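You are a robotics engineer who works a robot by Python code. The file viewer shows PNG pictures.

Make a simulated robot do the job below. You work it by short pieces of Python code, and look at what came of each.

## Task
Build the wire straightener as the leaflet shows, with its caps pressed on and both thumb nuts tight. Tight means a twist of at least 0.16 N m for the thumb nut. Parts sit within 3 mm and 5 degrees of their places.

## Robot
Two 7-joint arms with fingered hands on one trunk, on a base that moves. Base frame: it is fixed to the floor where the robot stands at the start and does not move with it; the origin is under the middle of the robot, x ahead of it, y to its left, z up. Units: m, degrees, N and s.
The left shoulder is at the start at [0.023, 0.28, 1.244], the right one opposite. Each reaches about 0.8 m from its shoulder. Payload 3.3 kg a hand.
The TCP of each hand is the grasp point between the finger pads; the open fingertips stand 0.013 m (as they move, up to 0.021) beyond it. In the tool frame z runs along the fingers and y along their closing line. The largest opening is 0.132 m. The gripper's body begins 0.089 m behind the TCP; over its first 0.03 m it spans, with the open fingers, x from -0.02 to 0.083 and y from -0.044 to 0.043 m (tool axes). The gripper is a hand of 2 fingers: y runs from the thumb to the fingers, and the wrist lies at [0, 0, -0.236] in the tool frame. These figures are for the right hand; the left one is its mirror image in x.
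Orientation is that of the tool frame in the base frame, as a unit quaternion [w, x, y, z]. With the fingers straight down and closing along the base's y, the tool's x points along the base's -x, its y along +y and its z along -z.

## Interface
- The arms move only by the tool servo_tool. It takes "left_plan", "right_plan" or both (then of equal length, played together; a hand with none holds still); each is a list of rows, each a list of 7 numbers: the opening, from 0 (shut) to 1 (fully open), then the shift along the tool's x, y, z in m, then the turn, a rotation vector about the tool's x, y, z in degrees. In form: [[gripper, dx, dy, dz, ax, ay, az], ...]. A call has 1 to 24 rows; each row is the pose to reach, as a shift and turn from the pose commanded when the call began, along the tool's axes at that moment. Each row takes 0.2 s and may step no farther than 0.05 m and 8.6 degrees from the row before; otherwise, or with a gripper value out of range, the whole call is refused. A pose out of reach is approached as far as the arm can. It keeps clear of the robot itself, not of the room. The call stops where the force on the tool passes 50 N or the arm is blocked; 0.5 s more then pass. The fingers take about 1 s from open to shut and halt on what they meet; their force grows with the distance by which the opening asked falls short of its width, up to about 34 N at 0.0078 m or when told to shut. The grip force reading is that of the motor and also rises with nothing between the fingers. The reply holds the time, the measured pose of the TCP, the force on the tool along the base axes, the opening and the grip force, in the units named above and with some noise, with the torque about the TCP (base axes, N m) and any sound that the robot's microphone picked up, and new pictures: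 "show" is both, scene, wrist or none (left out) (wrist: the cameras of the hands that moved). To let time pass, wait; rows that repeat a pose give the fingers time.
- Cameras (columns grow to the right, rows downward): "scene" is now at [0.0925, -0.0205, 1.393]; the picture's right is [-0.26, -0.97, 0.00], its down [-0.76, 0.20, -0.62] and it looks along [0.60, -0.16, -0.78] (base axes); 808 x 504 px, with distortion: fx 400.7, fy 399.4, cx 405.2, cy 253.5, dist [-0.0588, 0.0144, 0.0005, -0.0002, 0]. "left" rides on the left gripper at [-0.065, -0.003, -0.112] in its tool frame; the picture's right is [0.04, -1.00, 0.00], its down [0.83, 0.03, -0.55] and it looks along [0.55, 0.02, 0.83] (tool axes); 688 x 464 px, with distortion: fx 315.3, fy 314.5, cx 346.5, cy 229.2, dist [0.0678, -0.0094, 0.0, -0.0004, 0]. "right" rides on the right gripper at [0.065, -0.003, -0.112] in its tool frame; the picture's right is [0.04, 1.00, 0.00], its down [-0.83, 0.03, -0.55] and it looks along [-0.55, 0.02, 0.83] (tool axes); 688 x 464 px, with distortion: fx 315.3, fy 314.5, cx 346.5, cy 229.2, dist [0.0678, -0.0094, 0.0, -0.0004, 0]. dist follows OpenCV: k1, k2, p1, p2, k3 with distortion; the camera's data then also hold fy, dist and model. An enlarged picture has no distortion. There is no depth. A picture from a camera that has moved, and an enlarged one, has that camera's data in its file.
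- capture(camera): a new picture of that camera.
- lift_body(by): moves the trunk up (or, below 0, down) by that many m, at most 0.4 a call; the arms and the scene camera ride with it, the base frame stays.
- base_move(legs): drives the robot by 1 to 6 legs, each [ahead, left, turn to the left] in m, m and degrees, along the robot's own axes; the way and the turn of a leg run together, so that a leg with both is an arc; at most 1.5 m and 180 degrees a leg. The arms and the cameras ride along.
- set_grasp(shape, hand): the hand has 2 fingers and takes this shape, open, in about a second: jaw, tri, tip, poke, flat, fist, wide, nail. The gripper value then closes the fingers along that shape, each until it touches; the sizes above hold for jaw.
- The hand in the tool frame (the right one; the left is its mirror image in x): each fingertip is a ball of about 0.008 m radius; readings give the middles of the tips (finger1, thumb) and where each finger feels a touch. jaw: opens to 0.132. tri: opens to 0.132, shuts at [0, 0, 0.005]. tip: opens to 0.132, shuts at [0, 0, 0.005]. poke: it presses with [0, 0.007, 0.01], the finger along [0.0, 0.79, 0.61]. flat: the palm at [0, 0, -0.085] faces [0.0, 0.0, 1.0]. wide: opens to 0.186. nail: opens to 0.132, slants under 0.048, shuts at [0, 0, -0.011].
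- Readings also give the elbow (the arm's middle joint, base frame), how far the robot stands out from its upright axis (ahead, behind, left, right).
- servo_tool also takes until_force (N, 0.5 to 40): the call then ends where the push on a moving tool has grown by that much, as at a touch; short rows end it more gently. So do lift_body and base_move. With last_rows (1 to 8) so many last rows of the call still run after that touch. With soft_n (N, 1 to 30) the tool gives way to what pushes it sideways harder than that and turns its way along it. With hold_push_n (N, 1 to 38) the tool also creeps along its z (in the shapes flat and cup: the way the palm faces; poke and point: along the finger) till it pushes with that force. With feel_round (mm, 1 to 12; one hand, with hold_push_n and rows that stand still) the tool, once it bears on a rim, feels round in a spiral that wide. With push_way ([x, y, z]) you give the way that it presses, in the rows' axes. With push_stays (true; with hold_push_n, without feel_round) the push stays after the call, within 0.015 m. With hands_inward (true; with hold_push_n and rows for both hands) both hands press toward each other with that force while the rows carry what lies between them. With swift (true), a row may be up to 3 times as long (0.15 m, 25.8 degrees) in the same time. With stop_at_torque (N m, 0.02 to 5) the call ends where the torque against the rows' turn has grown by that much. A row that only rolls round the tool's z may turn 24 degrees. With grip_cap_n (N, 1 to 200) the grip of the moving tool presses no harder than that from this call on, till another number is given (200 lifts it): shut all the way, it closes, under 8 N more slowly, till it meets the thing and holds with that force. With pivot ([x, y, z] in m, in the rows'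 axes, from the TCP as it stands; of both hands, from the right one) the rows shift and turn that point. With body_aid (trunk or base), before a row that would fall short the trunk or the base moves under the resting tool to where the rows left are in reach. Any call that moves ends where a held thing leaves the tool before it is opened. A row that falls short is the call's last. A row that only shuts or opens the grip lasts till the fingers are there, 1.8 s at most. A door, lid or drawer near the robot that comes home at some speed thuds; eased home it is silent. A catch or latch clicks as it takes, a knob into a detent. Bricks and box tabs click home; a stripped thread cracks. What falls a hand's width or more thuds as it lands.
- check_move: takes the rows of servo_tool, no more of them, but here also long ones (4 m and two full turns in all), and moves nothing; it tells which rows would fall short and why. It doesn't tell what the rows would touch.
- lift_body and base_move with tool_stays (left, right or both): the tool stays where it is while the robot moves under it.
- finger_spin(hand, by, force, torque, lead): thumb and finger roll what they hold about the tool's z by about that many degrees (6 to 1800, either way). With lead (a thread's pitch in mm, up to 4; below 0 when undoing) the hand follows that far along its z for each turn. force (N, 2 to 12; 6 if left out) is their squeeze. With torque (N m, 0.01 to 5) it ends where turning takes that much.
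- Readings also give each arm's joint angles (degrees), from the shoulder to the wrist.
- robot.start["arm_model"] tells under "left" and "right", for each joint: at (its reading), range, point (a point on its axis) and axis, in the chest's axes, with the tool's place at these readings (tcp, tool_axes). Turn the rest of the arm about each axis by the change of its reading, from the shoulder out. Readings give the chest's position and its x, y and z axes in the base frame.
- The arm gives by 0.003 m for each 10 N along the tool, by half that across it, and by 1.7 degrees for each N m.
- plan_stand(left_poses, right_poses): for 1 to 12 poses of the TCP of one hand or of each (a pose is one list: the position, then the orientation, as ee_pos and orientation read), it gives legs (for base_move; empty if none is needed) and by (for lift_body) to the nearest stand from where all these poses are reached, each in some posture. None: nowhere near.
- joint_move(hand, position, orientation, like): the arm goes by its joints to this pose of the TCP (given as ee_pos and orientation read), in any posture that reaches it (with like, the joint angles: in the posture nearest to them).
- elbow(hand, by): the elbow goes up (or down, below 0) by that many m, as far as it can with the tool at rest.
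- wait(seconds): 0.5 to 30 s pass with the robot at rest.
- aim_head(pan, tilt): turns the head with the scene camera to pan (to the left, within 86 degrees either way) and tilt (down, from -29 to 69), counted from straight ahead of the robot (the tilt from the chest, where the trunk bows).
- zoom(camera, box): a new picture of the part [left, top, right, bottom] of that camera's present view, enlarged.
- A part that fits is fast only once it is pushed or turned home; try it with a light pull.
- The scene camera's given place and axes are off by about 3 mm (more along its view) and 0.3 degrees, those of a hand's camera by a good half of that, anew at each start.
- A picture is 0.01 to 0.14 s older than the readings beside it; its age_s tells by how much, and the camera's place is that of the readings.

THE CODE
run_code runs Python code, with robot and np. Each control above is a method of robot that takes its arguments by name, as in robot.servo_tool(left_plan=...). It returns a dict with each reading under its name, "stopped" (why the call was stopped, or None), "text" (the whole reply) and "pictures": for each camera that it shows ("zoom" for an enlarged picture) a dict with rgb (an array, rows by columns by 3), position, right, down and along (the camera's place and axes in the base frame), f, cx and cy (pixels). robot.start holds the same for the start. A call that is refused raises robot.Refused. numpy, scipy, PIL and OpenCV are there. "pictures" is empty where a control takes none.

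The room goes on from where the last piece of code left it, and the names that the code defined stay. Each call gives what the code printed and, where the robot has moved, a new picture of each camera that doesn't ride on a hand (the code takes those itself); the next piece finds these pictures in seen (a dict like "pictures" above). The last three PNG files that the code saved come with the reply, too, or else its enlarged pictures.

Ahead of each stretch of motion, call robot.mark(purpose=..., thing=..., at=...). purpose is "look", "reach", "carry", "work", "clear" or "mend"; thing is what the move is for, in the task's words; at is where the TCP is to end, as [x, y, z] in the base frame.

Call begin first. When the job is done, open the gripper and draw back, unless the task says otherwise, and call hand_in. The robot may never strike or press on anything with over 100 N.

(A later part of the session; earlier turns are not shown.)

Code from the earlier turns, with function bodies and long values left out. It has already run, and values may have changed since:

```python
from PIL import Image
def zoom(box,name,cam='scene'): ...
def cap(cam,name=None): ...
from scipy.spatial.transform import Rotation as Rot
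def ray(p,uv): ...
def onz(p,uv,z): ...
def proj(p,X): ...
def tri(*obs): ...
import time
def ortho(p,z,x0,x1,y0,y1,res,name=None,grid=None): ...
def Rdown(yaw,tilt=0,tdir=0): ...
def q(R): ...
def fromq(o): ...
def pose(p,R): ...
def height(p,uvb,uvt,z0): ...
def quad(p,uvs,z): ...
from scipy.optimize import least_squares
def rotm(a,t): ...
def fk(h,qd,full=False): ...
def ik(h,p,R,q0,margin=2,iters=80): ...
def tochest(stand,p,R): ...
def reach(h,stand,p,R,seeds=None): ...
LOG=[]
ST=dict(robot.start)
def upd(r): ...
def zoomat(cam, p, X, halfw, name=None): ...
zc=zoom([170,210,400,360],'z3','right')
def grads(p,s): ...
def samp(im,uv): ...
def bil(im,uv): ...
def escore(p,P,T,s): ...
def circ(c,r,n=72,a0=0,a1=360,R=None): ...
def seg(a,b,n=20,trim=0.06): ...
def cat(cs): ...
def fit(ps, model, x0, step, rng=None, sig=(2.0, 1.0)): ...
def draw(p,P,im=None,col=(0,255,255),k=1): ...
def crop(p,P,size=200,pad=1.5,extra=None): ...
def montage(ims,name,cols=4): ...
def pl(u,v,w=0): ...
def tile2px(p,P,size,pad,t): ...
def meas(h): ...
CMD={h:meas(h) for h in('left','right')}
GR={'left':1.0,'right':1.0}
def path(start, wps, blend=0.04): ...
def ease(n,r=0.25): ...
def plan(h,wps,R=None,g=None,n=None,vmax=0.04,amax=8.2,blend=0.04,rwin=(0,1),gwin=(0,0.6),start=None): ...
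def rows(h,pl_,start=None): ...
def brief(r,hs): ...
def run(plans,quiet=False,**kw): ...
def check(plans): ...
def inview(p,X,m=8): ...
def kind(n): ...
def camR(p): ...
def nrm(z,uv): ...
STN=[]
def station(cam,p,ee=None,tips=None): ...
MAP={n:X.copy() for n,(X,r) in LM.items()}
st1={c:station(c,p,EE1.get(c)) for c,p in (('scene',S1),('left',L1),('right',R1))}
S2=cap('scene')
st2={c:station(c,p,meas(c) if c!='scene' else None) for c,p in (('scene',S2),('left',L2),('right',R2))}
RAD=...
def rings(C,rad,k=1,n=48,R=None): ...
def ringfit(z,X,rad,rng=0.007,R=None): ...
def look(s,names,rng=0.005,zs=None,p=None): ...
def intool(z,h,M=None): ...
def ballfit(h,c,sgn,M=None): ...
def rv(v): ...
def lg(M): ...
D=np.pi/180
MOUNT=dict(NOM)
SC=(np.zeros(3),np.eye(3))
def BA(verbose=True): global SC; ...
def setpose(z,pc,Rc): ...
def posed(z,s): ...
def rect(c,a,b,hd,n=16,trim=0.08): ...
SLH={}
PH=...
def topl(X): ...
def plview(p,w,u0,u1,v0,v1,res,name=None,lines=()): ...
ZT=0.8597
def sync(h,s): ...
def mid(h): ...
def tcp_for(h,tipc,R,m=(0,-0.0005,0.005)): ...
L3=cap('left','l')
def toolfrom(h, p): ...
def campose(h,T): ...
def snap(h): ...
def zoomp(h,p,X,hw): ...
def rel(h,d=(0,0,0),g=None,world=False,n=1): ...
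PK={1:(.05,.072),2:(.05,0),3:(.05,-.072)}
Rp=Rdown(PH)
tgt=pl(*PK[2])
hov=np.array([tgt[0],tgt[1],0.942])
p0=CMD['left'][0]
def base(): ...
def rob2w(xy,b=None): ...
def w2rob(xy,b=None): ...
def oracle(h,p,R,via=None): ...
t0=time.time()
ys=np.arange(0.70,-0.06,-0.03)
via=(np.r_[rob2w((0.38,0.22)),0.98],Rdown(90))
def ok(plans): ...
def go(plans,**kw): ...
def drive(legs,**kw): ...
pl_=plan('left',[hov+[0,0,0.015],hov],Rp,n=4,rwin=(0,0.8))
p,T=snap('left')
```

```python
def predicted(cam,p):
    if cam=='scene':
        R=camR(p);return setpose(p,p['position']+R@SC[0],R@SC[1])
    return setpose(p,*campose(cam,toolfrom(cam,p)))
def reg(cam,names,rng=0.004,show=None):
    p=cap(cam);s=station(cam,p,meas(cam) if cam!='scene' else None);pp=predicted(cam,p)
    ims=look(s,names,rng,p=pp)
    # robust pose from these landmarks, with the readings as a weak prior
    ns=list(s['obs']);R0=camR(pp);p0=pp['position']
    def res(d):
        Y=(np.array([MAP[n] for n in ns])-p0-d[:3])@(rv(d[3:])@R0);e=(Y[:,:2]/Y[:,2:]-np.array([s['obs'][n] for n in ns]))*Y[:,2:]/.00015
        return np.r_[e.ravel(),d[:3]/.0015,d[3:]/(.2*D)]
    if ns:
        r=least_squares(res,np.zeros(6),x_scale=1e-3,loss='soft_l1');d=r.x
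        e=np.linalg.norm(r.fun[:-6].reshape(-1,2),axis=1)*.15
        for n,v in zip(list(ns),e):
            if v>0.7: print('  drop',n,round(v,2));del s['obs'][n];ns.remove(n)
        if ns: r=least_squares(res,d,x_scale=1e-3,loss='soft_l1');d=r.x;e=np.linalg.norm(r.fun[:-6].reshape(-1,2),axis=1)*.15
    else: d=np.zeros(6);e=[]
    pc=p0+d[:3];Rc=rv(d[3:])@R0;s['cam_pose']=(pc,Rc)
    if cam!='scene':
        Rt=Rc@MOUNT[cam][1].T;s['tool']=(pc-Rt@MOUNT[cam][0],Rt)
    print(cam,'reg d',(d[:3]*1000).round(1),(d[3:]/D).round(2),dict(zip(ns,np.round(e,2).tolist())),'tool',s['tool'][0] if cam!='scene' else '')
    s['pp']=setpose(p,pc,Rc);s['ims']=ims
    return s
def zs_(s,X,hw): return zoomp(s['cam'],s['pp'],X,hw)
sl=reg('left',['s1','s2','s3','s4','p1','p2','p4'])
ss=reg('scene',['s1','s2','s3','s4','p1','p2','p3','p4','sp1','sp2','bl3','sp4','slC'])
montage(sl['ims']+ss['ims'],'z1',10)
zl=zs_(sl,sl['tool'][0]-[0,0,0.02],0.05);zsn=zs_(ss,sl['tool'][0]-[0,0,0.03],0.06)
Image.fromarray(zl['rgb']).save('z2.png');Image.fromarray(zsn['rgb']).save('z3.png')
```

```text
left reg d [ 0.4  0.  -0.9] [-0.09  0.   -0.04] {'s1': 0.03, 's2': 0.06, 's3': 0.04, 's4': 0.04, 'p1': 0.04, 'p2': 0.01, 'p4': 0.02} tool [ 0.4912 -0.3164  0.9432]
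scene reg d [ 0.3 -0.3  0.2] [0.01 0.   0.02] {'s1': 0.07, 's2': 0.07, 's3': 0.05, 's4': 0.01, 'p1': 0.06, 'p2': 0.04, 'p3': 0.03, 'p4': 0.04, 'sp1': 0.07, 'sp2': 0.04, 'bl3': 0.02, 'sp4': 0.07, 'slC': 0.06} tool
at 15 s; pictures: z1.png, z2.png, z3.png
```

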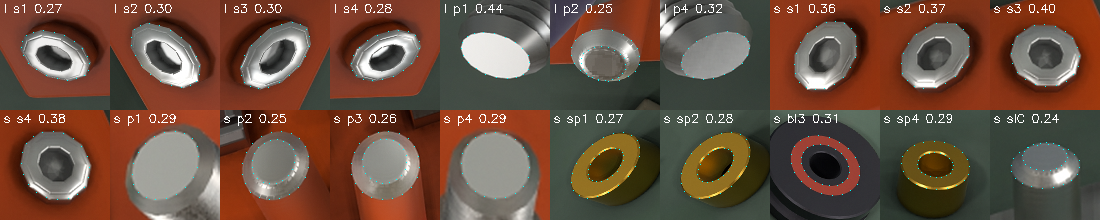

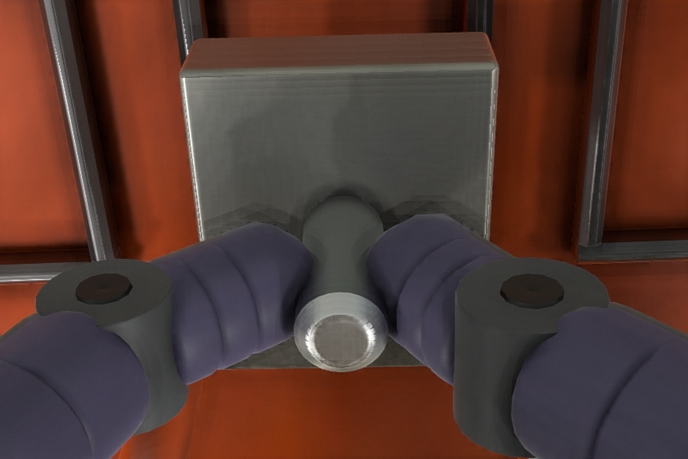

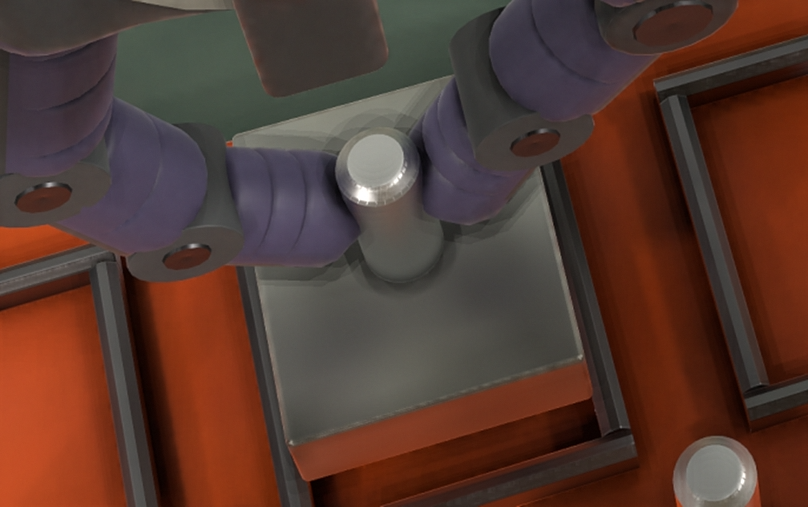

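```python
def boxedges(c,R,a,b,h,p,n=16,top_inset=0.0002):
    # c: centre of the top face; a along R[:,0]; visible top and bottom edges
    c=np.array(c);u,v,w=R.T;cs=[];cam=np.array(p['position'])
    for nrm_,t,hw,hl in((u,v,a/2,b/2),(-u,v,a/2,b/2),(v,u,b/2,a/2),(-v,u,b/2,a/2)):
        m=c+nrm_*(hw-top_inset);cs.append(seg(m-t*hl,m+t*hl,n))
        if (cam-m)@nrm_>0.01:
            m=c+nrm_*hw-w*h;cs.append(seg(m-t*hl,m+t*hl,n))
    return cat(cs)
def Rxyz(rx,ry,rz): return (Rot.from_rotvec([rx*D,ry*D,0])*Rot.from_euler('z',rz,degrees=True)).as_matrix()
def slmodel(x,p):
    R=Rxyz(*x[3:6]);c=np.array(x[:3])
    return cat([boxedges(c,R,.05,.044,.0148,p),rings(c+R[:,2]*.0308,RAD['sl'],1,32,R)])
def fitslider(zs,c0,hd):
    x=np.r_[c0,0,0,hd]
    x,sc=fit(zs,slmodel,x,[5e-4,5e-4,5e-4,1,1,1],sig=(6.,3.,1.5,1.0))
    montage([crop(p,slmodel(x,p)[0],400,1.15) for p in zs],'z1',len(zs));return x
t=sl['tool'][0]
x=fitslider([zl,zsn],t+[-0.0009,0,-0.0235],PH);print(x,topl(x[:3]),'target',tgt)
print('tool z',sl['tool'][1][:,2],'in tool',sl['tool'][1].T@(x[:3]-t))
```

```text
[ 0.4892 -0.3166  0.9198 -0.399   0.0158  1.814 ] [ 0.0479 -0.0009  0.0423] target [ 0.4913 -0.3156  0.8775]
tool z [ 0.0014  0.0033 -1.    ] in tool [ 0.0021 -0.0001  0.0235]
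at 15 s; pictures: z1.png
```

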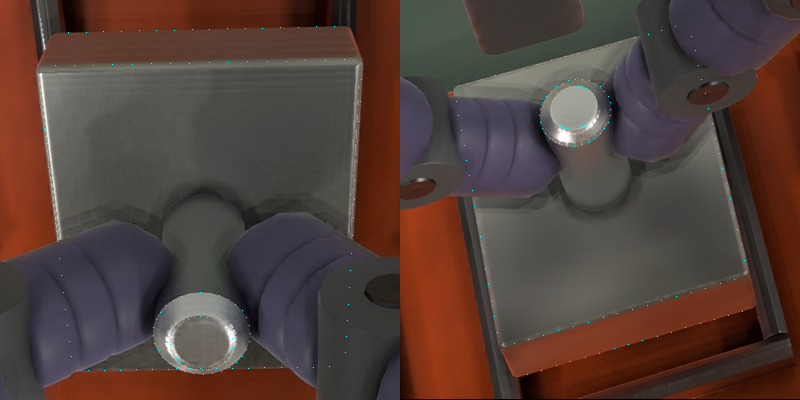

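```python
def align(h,c,Rc,ct,Rt_):
    # tool pose that brings the held part from (c,Rc) to (ct,Rt_)
    p0,R0=CMD[h];dR=Rot.from_matrix(Rt_@Rc.T);return np.array(ct)+dR.apply(p0-np.array(c)),dR*R0
def descend(h,pt,Rt_,first,over=0.003,step=0.005,force=4,**kw):
    p0,R0=CMD[h];a=np.array([pt[0],pt[1],p0[2]-first]);n1=max(2,int(np.ceil(np.linalg.norm(a-p0)/step)))
    pl_=[(GR[h],p0+(a-p0)*(i+1)/n1,R0*Rot.from_rotvec((R0.inv()*Rt_).as_rotvec()*(i+1)/n1)) for i in range(n1)]
    e=np.array(pt)-[0,0,over];n2=int(np.ceil((a[2]-e[2])/step))
    pl_+=[(GR[h],a+(e-a)*(i+1)/n2,Rt_) for i in range(n2)]
    r=go({h:pl_},until_force=force,**kw);print('  z left to go: %.1f mm'%((meas(h)[0][2]-pt[2])*1000));return r
sync('left',sl)
ZPL=0.8775
pt,Rt_=align('left',x[:3],Rxyz(*x[3:6]),[tgt[0],tgt[1],ZPL+.015],Rxyz(0,0,PH))
r=descend('left',pt,Rt_,0.012)
p,T=snap('left');Image.fromarray(p['rgb']).save('l.png')
z=zoomat('scene',ss['pp'],tgt,0.06,'z1')
```

```text
t=16.5 stopped=stopped in row 7 (left hand): the force on the tool changed by as much as was asked; the commanded pose now lies on the row's line, as far along as the tool got
 left p=[ 0.4933 -0.3146  0.9209] yaw=3.6 z=[-0.002  0.004] F=[-0.4, 0.3, -0.6] T=[0.0, 0.02, -0.03] open=0.0094 grip=19.8 q=[108.7, -12.9, -115.1, 95.1, -59.8, 14.8, -68.4]
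 | left_touch: [[0.0012, 0.0057, 0.0042], [0.0016, -0.0059, 0.0034]]
 | left joints allow a turn about the tool's z of: [50.0, -250.0]
 | stopped in row 7 (left hand): the force on the tool changed by as much as was asked; the commanded pose now lies on the row's line, as far along as the tool got
  z left to go: 4.9 mm
at 16 s; pictures: scene, l.png, z1.png
```

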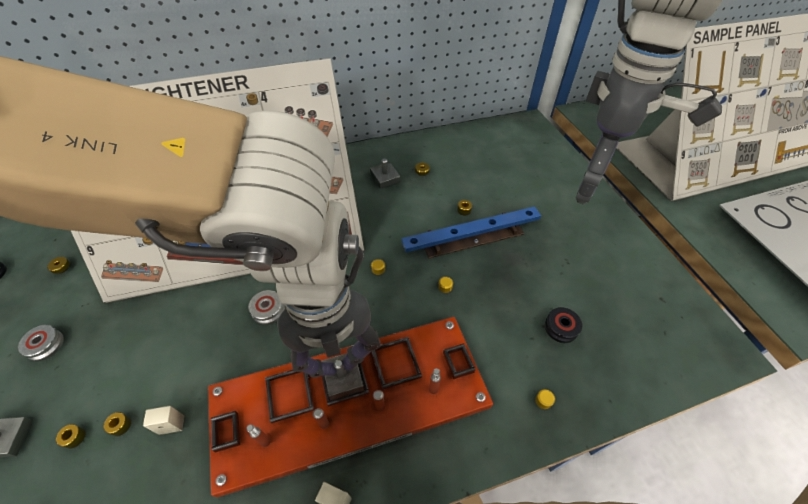

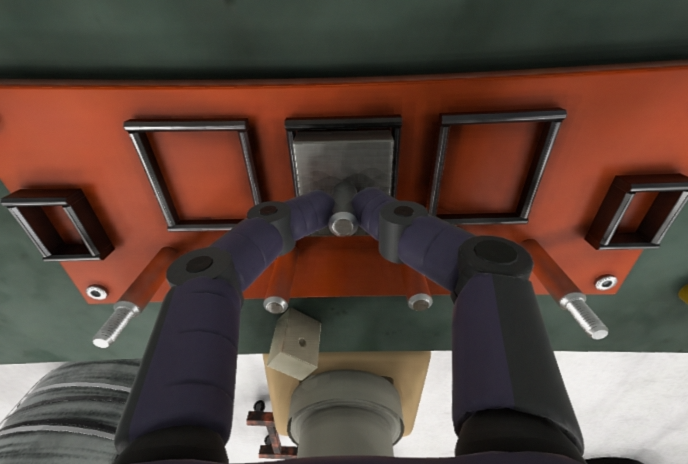

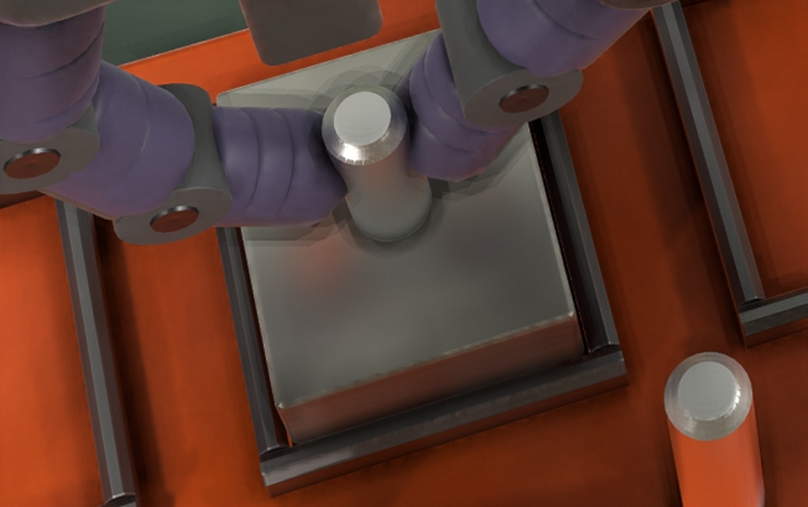

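```python
sl=reg('left',['s1','s4','p1','p2','p3','p4'])
ss=reg('scene',['s1','s2','s3','s4','p1','p2','p3','p4'])
t=sl['tool'][0]
zl=zs_(sl,t-[0,0,0.025],0.05);zsn=zs_(ss,t-[0,0,0.03],0.06)
x=fitslider([zl,zsn],t+[-0.002,0,-0.0235],PH);print(x,topl(x[:3]))
# plate top height from its edges
def plm(x,p):
    return cat([seg(pl(x[0],.12,x[1]),pl(x[0],-.12,x[1]),40)])
zl2=zs_(sl,pl(.085,0,0),0.07);zs2=zs_(ss,pl(.08,-.1,0),0.08)
a=plview(zl2,0,.06,.105,-.06,.06,0.00015);b=plview(zs2,0,.06,.105,-.17,-.05,0.00015)
Image.fromarray(np.vstack([a[:,:790],b[:,:790]])).save('z2.png')
Image.fromarray(zl['rgb']).save('z3.png')
```

```text
left reg d [-0.6 -0.5  0.3] [-0.02 -0.02 -0.02] {'s1': 0.0, 's4': 0.02, 'p1': 0.01, 'p2': 0.03, 'p3': 0.07, 'p4': 0.02} tool [ 0.4933 -0.3152  0.9204]
scene reg d [ 0.2 -0.2  0.2] [-0.    0.01  0.02] {'s1': 0.03, 's2': 0.03, 's3': 0.02, 's4': 0.04, 'p1': 0.01, 'p2': 0.01, 'p3': 0.03, 'p4': 0.03} tool 
[ 0.491  -0.3154  0.8971 -0.6381  0.5808  2.6856] [0.0497 0.0002 0.0196]
at 16 s; pictures: z1.png, z2.png, z3.png
```

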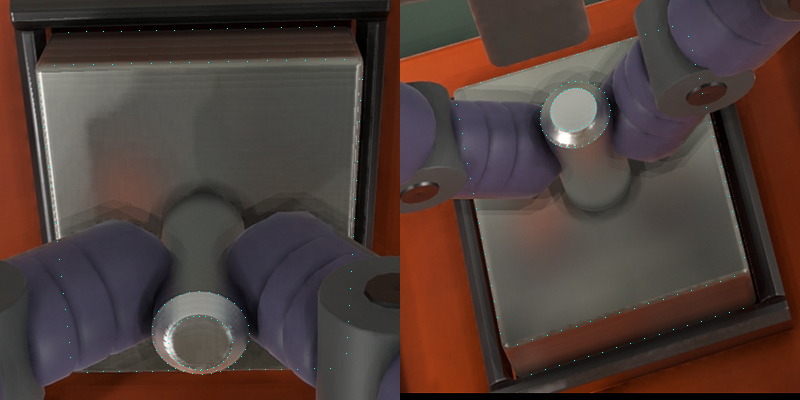

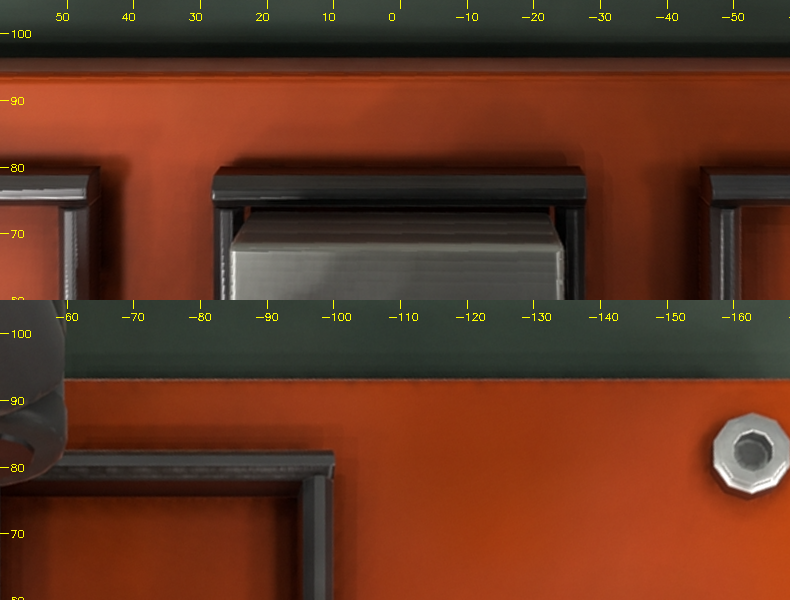

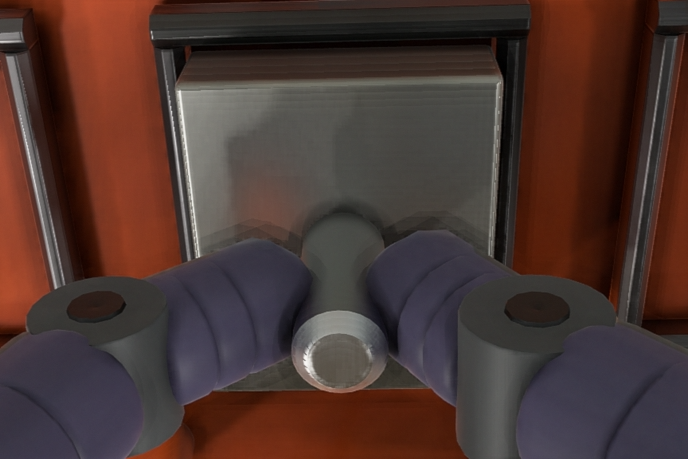

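```python
sync('left',sl)
pt,Rt_=align('left',x[:3],Rxyz(*x[3:6]),[tgt[0]+0.0002,tgt[1],ZPL+.015],Rxyz(0,0,PH))
print(CMD['left'][0],pt)
r=descend('left',pt,Rt_,0.001,over=0.003,step=0.003,force=8)
sl=reg('left',['s1','s4','p1','p2','p3','p4'])
ss=reg('scene',['s1','s2','s3','s4','p1','p4'])
t=sl['tool'][0]
zl=zs_(sl,t-[0,0,0.025],0.05);zsn=zs_(ss,t-[0,0,0.03],0.06)
x=fitslider([zl,zsn],t+[-0.002,0,-0.0235],PH);print(x,topl(x[:3]))
```

```text
[ 0.4933 -0.3152  0.9204] [ 0.4935 -0.3156  0.9159]
t=17.7 stopped=None
 left p=[ 0.4932 -0.3148  0.916 ] yaw=4.0 z=[0.012 0.014] F=[1.0, -0.2, 4.9] T=[0.04, -0.02, 0.01] open=0.0094 grip=20.0 q=[108.1, -13.8, -115.6, 94.4, -60.0, 14.0, -67.7]
 | left_touch: [[0.0016, 0.0058, 0.0041], [0.0012, -0.0062, 0.0041]]
 | left joints allow a turn about the tool's z of: [30.0, -250.0]
  z left to go: 0.1 mm
left reg d [ 0.8 -1.  -0.5] [-0.08  0.01  0.04] {'s1': 0.03, 's4': 0.0, 'p1': 0.05, 'p2': 0.01, 'p3': 0.07, 'p4': 0.04} tool [ 0.4936 -0.3161  0.9154]
scene reg d [ 0.3 -0.2  0.2] [-0.   -0.    0.02] {'s1': 0.03, 's2': 0.03, 's3': 0.02, 's4': 0.03, 'p1': 0.01, 'p4': 0.03} tool 
[ 0.4916 -0.316   0.8926 -0.1227  0.0367  3.1968] [ 0.0503 -0.0004  0.0151]
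at 18 s; pictures: scene, z1.png
```

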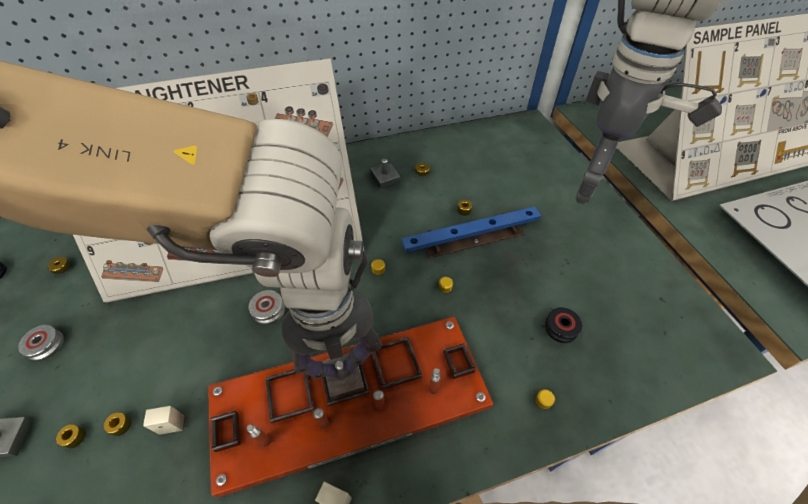

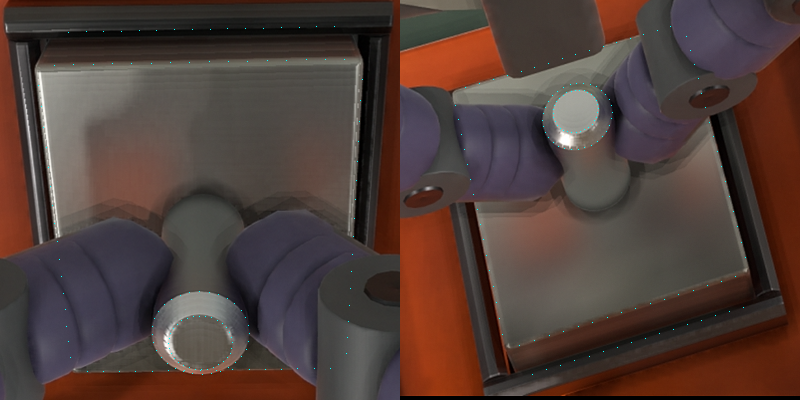

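```python
def release(h,g,n=1):
    p0,R0=CMD[h];return [(g,p0,R0)]*n
def chain(h,first,wps,R=None,g=None,**kw):
    g0=GR[h];GR[h]=first[-1][0]
    try: rest=plan(h,wps,R,g,start=(first[-1][1],first[-1][2]),**kw)
    finally: GR[h]=g0
    return first+rest
MAP['k2']=x[:3]+[0,0,.0308]
Rg=Rdown(SLH['slA']);pg=tcp_for('left',[*MAP['slA'][:2],0.893],Rg)
robot.mark(purpose='clear',thing='first slider block',at=[0.494,-0.316,0.97])
r=run({'left':release('left',0.2)},quiet=True)
robot.mark(purpose='reach',thing='second slider block',at=[float(v) for v in pg])
p0=CMD['left'][0]
pl_=plan('left',[p0+[0,0,0.065],pg+[0,0,0.08],pg+[0,0,0.03]],Rg,0.24,rwin=(0.15,0.9),blend=0.05,vmax=0.048)
r=go({'left':pl_})
def seepart(h,n,rng=0.005,show='z1'):
    p,T=snap(h);k=kind(n);z=zoomp(h,p,MAP[n],RAD[k][-1][0]*1.5+0.03)
    C,kk,sc=ringfit(z,MAP[n],RAD[k],rng);CMD[h]=T
    print(n,'seen',C,'map',MAP[n],'scale %.3f score %.2f'%(kk,sc),'in tool',T[1].inv().apply(C-T[0]))
    if show: Image.fromarray(draw(z,rings(C,RAD[k],kk)[0])).save(show+'.png')
    return C
C=seepart('left','slA')
```

```text
t=23.7 stopped=None
 left p=[0.522  0.1258 0.9277] yaw=81.3 z=[0.002 0.001] F=[-0.7, 0.2, 0.4] T=[0.02, 0.03, -0.04] open=0.0322 grip=0.1 q=[119.4, 64.1, -131.2, 107.6, -71.8, 6.7, -58.4]
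 | left joints allow a turn about the tool's z of: [110.0, -230.0]
slA seen [0.5254 0.125  0.9055] map [0.5242 0.1244 0.9055] scale 1.004 score 0.18 in tool [ 0.0002 -0.004   0.0231]
at 24 s; pictures: scene, z1.png
```

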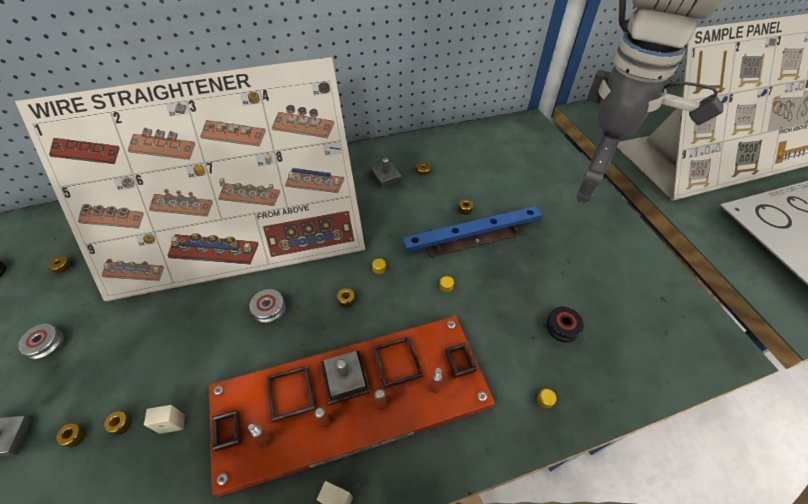

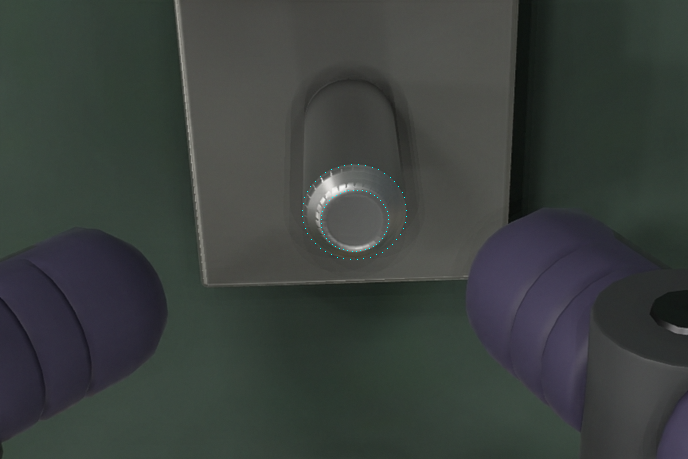

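```python
def grasp(h,C,ztip,R,gpre,cap_=20,n=3,m=(0,-0.0005,0.005)):
    pg=tcp_for(h,[C[0],C[1],ztip],R,m);p0=CMD[h][0]
    pl_=plan(h,[pg+[0,0,(p0[2]-pg[2])*0.45],pg],R,gpre,n=n,rwin=(0,0.7),gwin=(0,1),blend=0.01)
    pl_+=[(0.0,pg,R)]
    return go({h:pl_},grip_cap_n=cap_)
def carry(h,tgt,R,zc,zh,via=(),**kw):
    p0=CMD[h][0];hov=np.array([tgt[0],tgt[1],zh])
    pl_=plan(h,[[p0[0],p0[1],zc]]+list(via)+[[tgt[0],tgt[1],max(zc,zh+0.005)],hov],R,rwin=(0.15,0.9),blend=0.045,vmax=0.045,**kw)
    return go({h:pl_})
r=grasp('left',C,0.893,Rg,0.18)
assert 0.007<ST['left_opening']<0.013
tgt=pl(*PK[1])
robot.mark(purpose='carry',thing='second slider block',at=[float(tgt[0]),float(tgt[1]),0.916])
r=carry('left',tgt,Rdown(PH+0.5),0.968,0.934)
sl=reg('left',['s1','s2','s4','p1','p3','p4'])
ss=reg('scene',['s1','s2','s3','s4','p1','p2','p3','p4'])
t=sl['tool'][0]
zl=zs_(sl,t-[0,0,0.025],0.05);zsn=zs_(ss,t-[0,0,0.03],0.06)
x=fitslider([zl,zsn],t+[-0.001,0,-0.0235],PH);print(x,topl(x[:3]))
```

```text
t=26.1 stopped=None
 left p=[0.525  0.1244 0.8973] yaw=80.9 z=[0. 0.] F=[-0.4, 0.2, -0.6] T=[0.04, 0.0, -0.02] open=0.0085 grip=8.9 q=[113.4, 62.6, -131.6, 104.8, -66.7, 4.4, -59.7]
 | left_touch: [[-0.001, 0.0057, 0.0044], [-0.0018, -0.0067, 0.0045]]
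 | left joints allow a turn about the tool's z of: [110.0, -230.0]
t=29.4 stopped=None
 left p=[ 0.4878 -0.2462  0.9334] yaw=3.1 z=[-0.     0.002] F=[-0.4, -1.1, -1.7] T=[-0.04, 0.01, 0.0] open=0.0078 grip=19.7 q=[108.3, 1.7, -111.1, 110.2, -64.9, 9.4, -69.5]
 | left_touch: [[-0.0013, 0.0049, 0.0036], [-0.0012, -0.0056, 0.0036]]
 | left joints allow a turn about the tool's z of: [110.0, -240.0]
  drop s1 0.79
left reg d [ 0.6 -0.6  0. ] [-0.08 -0.   -0.03] {'s2': 0.02, 'p1': 0.02, 'p3': 0.01} tool [ 0.4888 -0.2467  0.9339]
scene reg d [ 0.3 -0.3  0.1] [0.01 0.01 0.02] {'s1': 0.04, 's2': 0.03, 's3': 0.06, 's4': 0.03, 'p1': 0.02, 'p2': 0.02, 'p3': 0.04, 'p4': 0.01} tool 
[ 0.4905 -0.2473  0.911  -0.1911  0.1771  3.1897] [0.0525 0.0682 0.0335]
at 29 s; pictures: scene, z1.png
```

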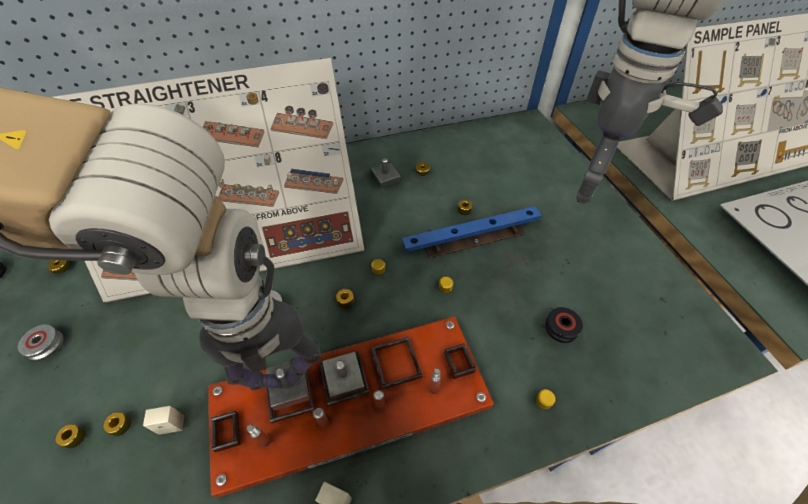

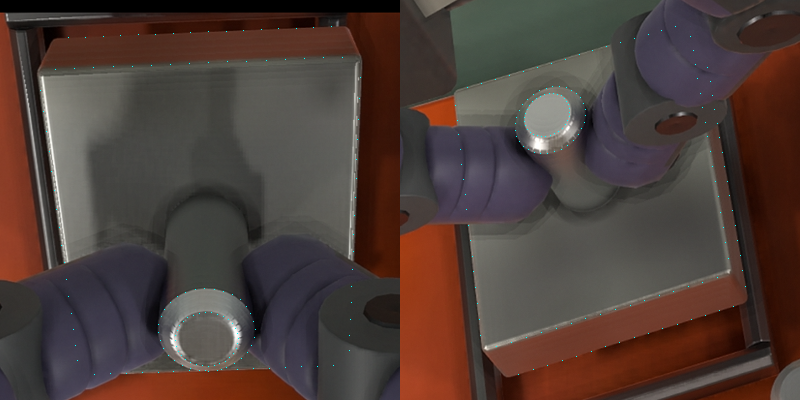

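```python
sync('left',sl)
pt,Rt_=align('left',x[:3],Rxyz(*x[3:6]),[tgt[0],tgt[1],ZPL+.015],Rxyz(0,0,PH))
r=descend('left',pt,Rt_,0.006,over=0.002,step=0.004,force=8)
sl=reg('left',['s1','s2','p1','p2','p3','p4'])
ss=reg('scene',['s1','s2','s3','s4','p1','p4'])
t=sl['tool'][0]
zl=zs_(sl,t-[0,0,0.025],0.05);zsn=zs_(ss,t-[0,0,0.03],0.06)
x=fitslider([zl,zsn],t+[0.001,0,-0.0235],PH);print(x,topl(x[:3]))
```

```text
t=30.9 stopped=None
 left p=[ 0.4852 -0.243   0.9154] yaw=3.1 z=[-0.002 -0.   ] F=[-0.7, 0.6, 3.2] T=[-0.01, 0.02, 0.01] open=0.0079 grip=20.2 q=[105.7, 1.8, -112.9, 110.5, -64.0, 6.3, -69.7]
 | left_touch: [[-0.0018, 0.0047, 0.0036], [-0.0013, -0.0067, 0.0037]]
 | left joints allow a turn about the tool's z of: [110.0, -240.0]
  z left to go: -0.0 mm
  drop s2 1.2
  drop p1 1.8
left reg d [ 1.2 -1.8  2. ] [1.06 0.24 0.09] {'s1': 0.11, 'p2': 1.19, 'p3': 0.08} tool [ 0.4862 -0.2422  0.9176]
scene reg d [ 0.3 -0.2  0.1] [0.01 0.01 0.03] {'s1': 0.03, 's2': 0.03, 's3': 0.05, 's4': 0.04, 'p1': 0.02, 'p4': 0.0} tool 
[ 0.487  -0.2424  0.8934  1.7057  0.0203  3.3491] [0.0493 0.0733 0.0159]
at 31 s; pictures: scene, z1.png
```

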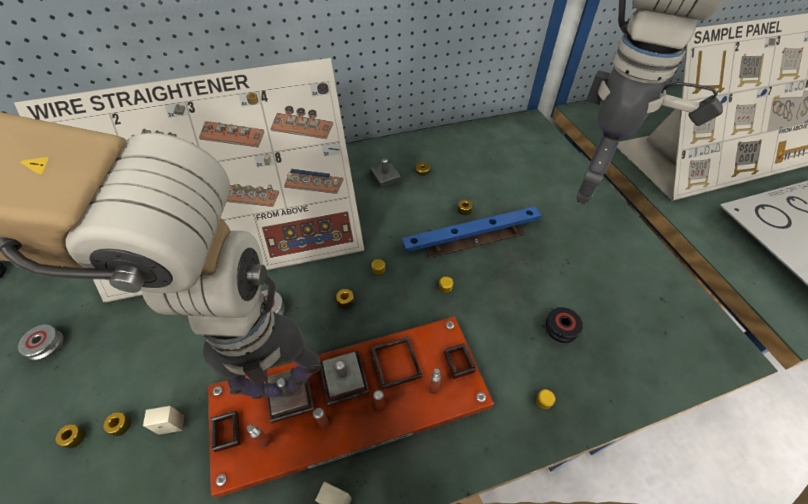

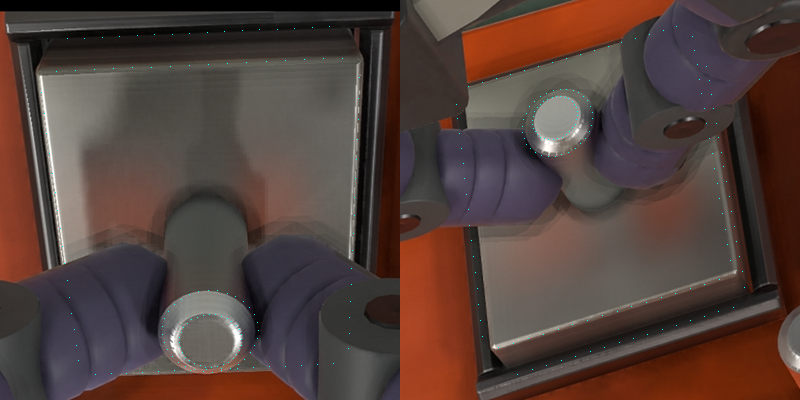

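```python
import itertools
STN.remove(sl) if False else STN.pop([i for i,s in enumerate(STN) if s is sl][0])
MINSC=dict(screw=.23,stud=.2,pin=.17,sl=.15,sp=.19,bl=.2,si=.2,nu=.15,ca=.12)
def purple(im):
    im=im.astype(int);return (im[...,2]>im[...,1]+7)&(im[...,2]>im[...,0]+2)&(im[...,0]>im[...,1]-2)&(im[...,2]<170)
def reg(cam,names,rng=0.0035,keep=True):
    p=cap(cam);s=dict(cam=cam,pos=np.array(p['position']),R=camR(p),ee=meas(cam) if cam!='scene' else None,obs={},pic=p,zs={});pp=predicted(cam,p);ims=[]
    for n in names:
        k=kind(n)
        if not inview(pp,MAP[n],12): continue
        z=zoomp(cam,pp,MAP[n],RAD[k][-1][0]*1.5+0.016)
        if k!='bl':
            uv=proj(z,rings(MAP[n],RAD[k][-1:],1.15)[0]).astype(np.float32)
            if purple(samp(z['rgb'],uv)).mean()>0.2: continue
        C,kk,sc=ringfit(z,MAP[n],RAD[k],rng)
        good=sc>=MINSC[k] and abs(kk-1)<0.045
        if good: s['obs'][n]=nrm(z,proj(z,C)[0])
        ims.append(crop(z,rings(C,RAD[k],kk,20)[0],110,1.6,'%s %s %.2f%s'%(cam[0],n,sc,'' if good else 'X')))
    R0=camR(pp);p0=pp['position']
    def solve(ns):
        if not ns: return np.zeros(6),np.zeros(0),0
        X=np.array([MAP[n] for n in ns]);O=np.array([s['obs'][n] for n in ns])
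        def res(d):
            Y=(X-p0-d[:3])@(rv(d[3:])@R0);e=(Y[:,:2]/Y[:,2:]-O)*Y[:,2:]/.0001
            return np.r_[e.ravel(),d[:3]/.001,d[3:]/(.12*D)]
        r=least_squares(res,np.zeros(6),x_scale=1e-3,method='lm');return r.x,np.linalg.norm(r.fun[:-6].reshape(-1,2),axis=1)*.1,2*r.cost
    ns=list(s['obs']);d,e,c=solve(ns)
    while ns and c>14+3*len(ns):
        alt=[(solve([m for m in ns if m!=n]),n) for n in ns];(d,e,c),n=min(alt,key=lambda a:a[0][2]);print('  drop',n);ns.remove(n);del s['obs'][n]
    pc=p0+d[:3];Rc=rv(d[3:])@R0;s['cam_pose']=(pc,Rc)
    if cam!='scene':
        Rt=Rc@MOUNT[cam][1].T;s['tool']=(pc-Rt@MOUNT[cam][0],Rt)
    print(cam,'reg d',(d[:3]*1000).round(1),(d[3:]/D).round(2),ns,'max res %.2f'%(e.max() if len(e) else 0),'tool',s['tool'][0] if cam!='scene' else '')
    s['pp']=setpose(p,pc,Rc);s['ims']=ims
    if keep and len(ns)>=3: STN.append(s)
    return s
PLM=['s1','s2','s3','s4','p1','p2','p3','p4']
sl=reg('left',PLM);montage(sl['ims'],'z2',8)
t=sl['tool'][0];zl=zs_(sl,t-[0,0,0.025],0.05)
x=fitslider([zl,zsn],t+[0.001,0,-0.0235],PH);print(x,topl(x[:3]))
print('leaflet top right',tri((posed(S2,st2['scene']),(386.5,53)),(ss['pp'],(331,58.5))))
print('bottom right',onz(ss['pp'],(365,250),ZT),'rear',onz(posed(zc,st1['right']),(596,371),ZT),'top left',tri((posed(S2,st2['scene']),(81,93.5)),(ss['pp'],(16,101.5))))
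print('edge',onz(ss['pp'],(700,395),ZT),onz(ss['pp'],(500,470),ZT))
```

```text
left reg d [ 0.3 -0.5 -0.3] [-0.09 -0.   -0.01] ['s2', 'p2', 'p3'] max res 0.03 tool [ 0.4857 -0.243   0.915 ]
[ 0.4877 -0.2434  0.8923  0.1011 -0.5987  2.7777] [0.0499 0.0722 0.0148]
leaflet top right (array([ 0.8473, -0.3856,  1.1287]), [0.67, 0.67])
bottom right [ 0.7134 -0.3871  0.8597] rear [ 0.9056 -0.386   0.8597] top left (array([0.8595, 0.0292, 1.1255]), [0.99, 0.99])
edge [ 0.347  -0.777   0.8597] [ 0.3368 -0.4764  0.8597]
at 31 s; pictures: z2.png, z1.png
```

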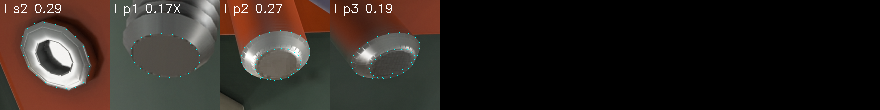

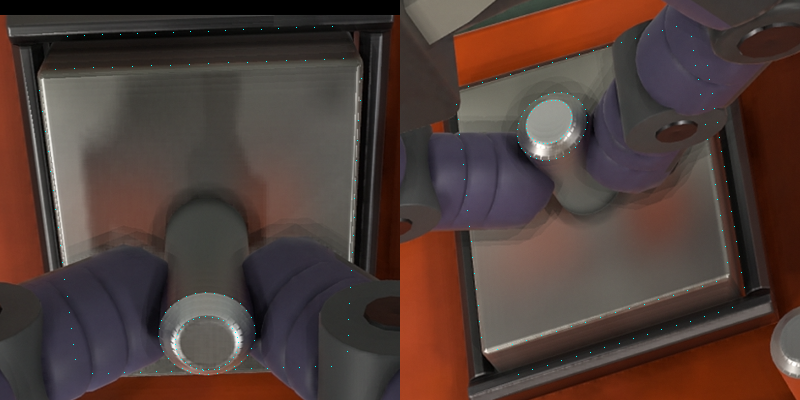

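```python
MAP['k1']=x[:3]+[0,0,.0308]
robot.mark(purpose='clear',thing='second slider block',at=[0.50,-0.12,1.0])
r=run({'left':release('left',0.2)},quiet=True)
p0=CMD['left'][0]
CMD['right']=meas('right')
pL=plan('left',[[p0[0],p0[1],0.99],[0.50,-0.12,1.0]],Rdown(35),0.32,rwin=(0.2,1),blend=0.05)
pR=plan('right',[[0.675,-0.59,1.02]],Rdown(85),0.24,n=len(pL))
r=go({'left':pL,'right':pR})
pgC=np.array([*MAP['slC'][:2],0.898])
robot.mark(purpose='reach',thing='third slider block',at=[float(v) for v in pgC])
drive([[-0.008,0,50]],tool_stays='right')
print(meas('right')[0],ST['right_joint angles'],ST['right_elbow'],meas('left')[0])
p,T=snap('right');Image.fromarray(p['rgb']).save('r.png')
```

```text
t=35.9 stopped=None
 left p=[ 0.4979 -0.1178  1.    ] yaw=35.2 z=[-0.002  0.006] F=[-0.5, -0.1, -0.6] T=[0.03, 0.0, 0.0] open=0.0410 grip=0.2 q=[120.6, 27.8, -111.9, 126.0, -69.1, 16.8, -48.6]
 right p=[ 0.6742 -0.5913  1.0216] yaw=85.0 z=[ 0.006 -0.   ] F=[-0.2, -0.2, 0.0] T=[0.03, -0.01, 0.01] open=0.0316 grip=0.1 q=[118.9, 16.3, -131.6, 69.1, -68.1, 36.1, -35.0]
 | left joints allow a turn about the tool's z of: [120.0, -220.0]
 | right joints allow a turn about the tool's z of: [210.0, -140.0]
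base [ 0.1773 -0.3161 24.7   ] None ['cut short: leg 1']
[ 0.6737 -0.5914  1.0213] [138.8, 62.0, -135.8, 107.8, -81.9, 18.8, -22.0] [0.5277, -0.7405, 1.3447] [ 0.379  -0.0052  0.9998]
at 40 s; pictures: scene, r.png
```

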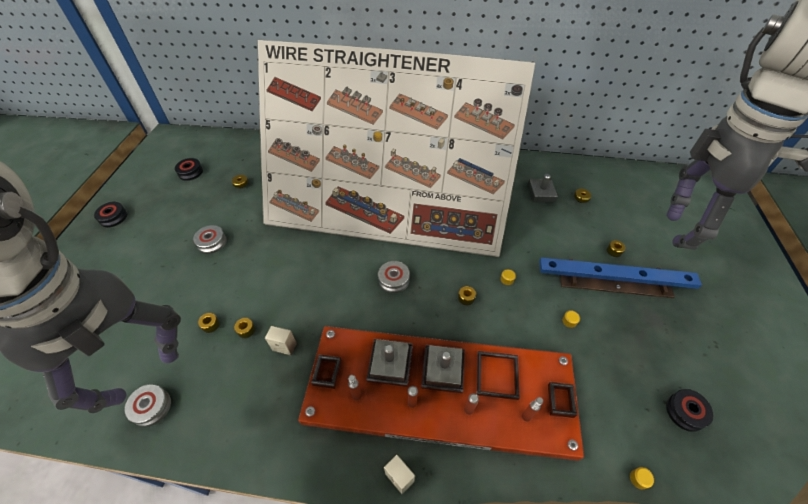

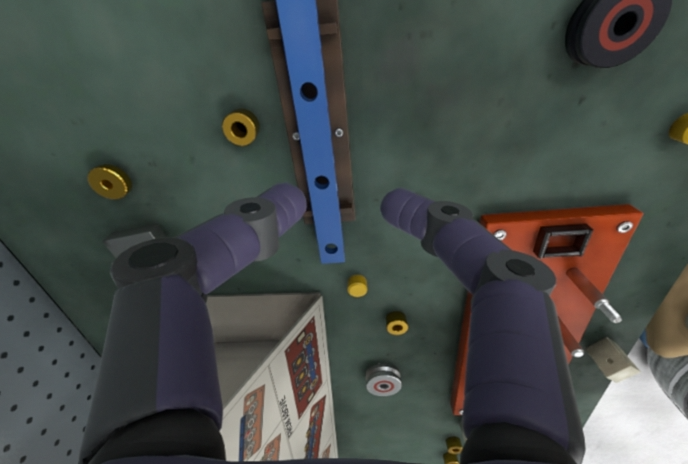

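```python
print(LOG[-1].get('stopped'), [l for l in LOG[-1]['text'].split('\n') if 'cut' in l or 'short' in l])
def under(pl_,b1,b0=None):
    # the poses pl_, reached from stand b1, as they would lie for the present stand
    b0=base() if b0 is None else b0;dR=Rot.from_euler('z',b0[2]-b1[2],degrees=True)
    return [(g,np.r_[rob2w(w2rob(p,b1),b0),p[2]],dR*R) for g,p,R in pl_]
def txt(h,pl_): return robot.check_move(**{h+'_plan':rows(h,pl_)})['text'].split('\nright fing')[0].split('\nleft fing')[0]
b0=base()
RC=Rdown(101.2,8,85)
for P in ([0.78,-0.55,0.99],[0.79,-0.54,0.97]):
    a=[(0.24,np.array(P),RC)]
    seq=a+[under(a,b0+[0,0,d])[0] for d in (6,12,18,24)]
    seq+=under([(0.24,pgC+[0,0,0.05],RC),(0.24,pgC,RC)],b0+[-0.004,0,24])
    print(P,txt('right',seq))
ss=reg('scene',PLM+['sp1','sp2','sp3','sp4','slC','bl2','bl3','si2','si3','si4'])
sr=reg('right',PLM+['sp3','sp4','si3','bl3'])
KEEP={}
for n in ('cap1','cap2','cap3','nut1','nut2','bl1','g1','g2','si2'):
    for s in (ss,sr):
        if inview(s['pp'],MAP[n]): KEEP[s['cam'],n,len(STN)]=(s,zs_(s,MAP[n]-[0,0,0.008],0.05))
BARZ=[(s,zs_(s,X,hw)) for s,X,hw in ((ss,(0.69,-0.58,0.885),0.16),(sr,(0.69,-0.55,0.885),0.16))]
Image.fromarray(BARZ[0][1]['rgb']).save('z1.png');Image.fromarray(BARZ[1][1]['rgb']).save('z2.png')
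```

```text
None ['cut short: leg 1']
[0.78, -0.55, 0.99] right hand would fall short: row 4, 5, 6 (row 4: joint 3, 5 at its end (1 is at the shoulder); short by 0.034 m and 3.0 degrees; another posture of the arm reaches the last pose; with body_aid the robot looks for a place from which the rows are in reach)
[0.79, -0.54, 0.97] right hand would fall short: row 4, 5, 6 (row 4: joint 3, 5 at its end (1 is at the shoulder); short by 0.005 m and 0.0 degrees; another posture of the arm reaches the last pose; with body_aid the robot looks for a place from which the rows are in reach)
scene reg d [-0.1 -0.5  0.1] [-0.02  0.02  0.01] ['s1', 's2', 's3', 's4', 'p1', 'p2', 'p3', 'p4', 'sp1', 'sp2', 'sp3', 'sp4', 'slC', 'bl2', 'bl3', 'si2', 'si3', 'si4'] max res 0.15 tool 
right reg d [-0.   0.1  0.2] [ 0.01 -0.04  0.03] ['s4', 'p3', 'p4', 'sp3', 'sp4', 'si3', 'bl3'] max res 0.27 tool [ 0.6735 -0.5909  1.0213]
at 40 s; pictures: scene, z1.png, z2.png
```

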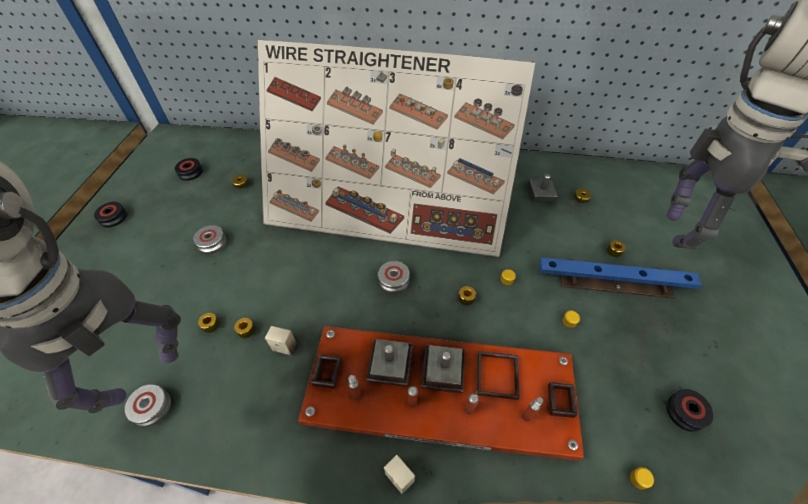

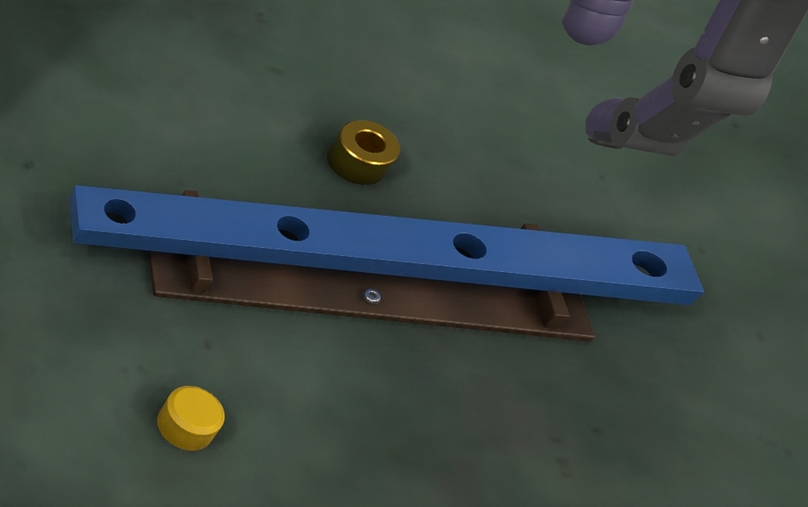

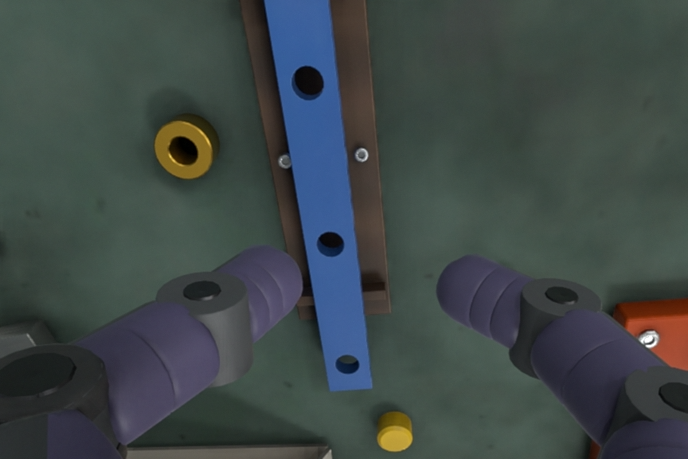

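```python
# knuckle spread
pt_=intool(L3,'left',MOUNT)
for uv in [(170,271),(530,259),(566,270),(138,280),(238,213),(430,211)]:
    o,d=ray(pt_,uv);print(uv,o+d*(-0.011-o[0])/d[0])
sync('right',sr)
for tilt in (24,28,32):
  for hd in (15,25):
    RC=Rdown(hd,tilt,hd);pg=tcp_for('right',[*MAP['slC'][:2],0.893],RC);ax=RC.apply([0,0,1])
    seq=[(0.24,np.array([0.77,-0.55,0.99]),Rdown(45,tilt*.6,hd)),(0.24,pg-ax*0.02+[0,0,0.03],RC),(0.24,pg,RC),(0.24,pg+[0,0,0.05],RC)]
    print(tilt,hd,'pick:',txt('right',seq)[:110])
    RP=Rdown(hd-8.4,tilt,hd-8.4);t3=pl(*PK[3]);pp_=tcp_for('right',[t3[0],t3[1],0.911],RP)
    for b1 in ([0.177,-0.316,12],[0.177,-0.316,0],[0.177,-0.316,-8]):
        seq2=[(0,np.array([0.72,-0.52,0.98]),RC)]+under([(0,pp_+[0.05,-0.03,0.05],RP),(0,pp_+[0,0,0.03],RP),(0,pp_,RP)],np.array(b1))
        print('    place',b1,txt('right',seq2)[:110])
```

```text
(170, 271) [-0.011   0.0461 -0.0459]
(530, 259) [-0.011  -0.0497 -0.0458]
(566, 270) [-0.011  -0.056  -0.0504]
(138, 280) [-0.011   0.0527 -0.049 ]
(238, 213) [-0.011   0.0366 -0.0158]
(430, 211) [-0.011  -0.0298 -0.019 ]
24 15 pick: every row is in reach
    place [0.177, -0.316, 12] every row is in reach
    place [0.177, -0.316, 0] every row is in reach
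    place [0.177, -0.316, -8] every row is in reach
24 25 pick: every row is in reach
    place [0.177, -0.316, 12] every row is in reach
    place [0.177, -0.316, 0] every row is in reach
    place [0.177, -0.316, -8] every row is in reach
28 15 pick: every row is in reach
    place [0.177, -0.316, 12] right hand would fall short: row 3, 4 (row 3: the arm would meet the robot's body; short by 0.009 m and 0.0 de
    place [0.177, -0.316, 0] every row is in reach
    place [0.177, -0.316, -8] every row is in reach
28 25 pick: every row is in reach
    place [0.177, -0.316, 12] right hand would fall short: row 3, 4 (row 3: the arm would meet the robot's body; short by 0.028 m and 0.0 de
    place [0.177, -0.316, 0] every row is in reach
    place [0.177, -0.316, -8] every row is in reach
32 15 pick: every row is in reach
    place [0.177, -0.316, 12] right hand would fall short: row 2, 3, 4 (row 2: the arm would meet the robot's body; short by 0.018 m and 0.0
    place [0.177, -0.316, 0] every row is in reach
    place [0.177, -0.316, -8] every row is in reach
32 25 pick: every row is in reach
    place [0.177, -0.316, 12] right hand would fall short: row 2, 3, 4 (row 2: joint 3, 4 at its end (1 is at the shoulder); short by 0.109 
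    place [0.177, -0.316, 0] every row is in reach
    place [0.177, -0.316, -8] every row is in reach
at 40 s; pictures: scene
```

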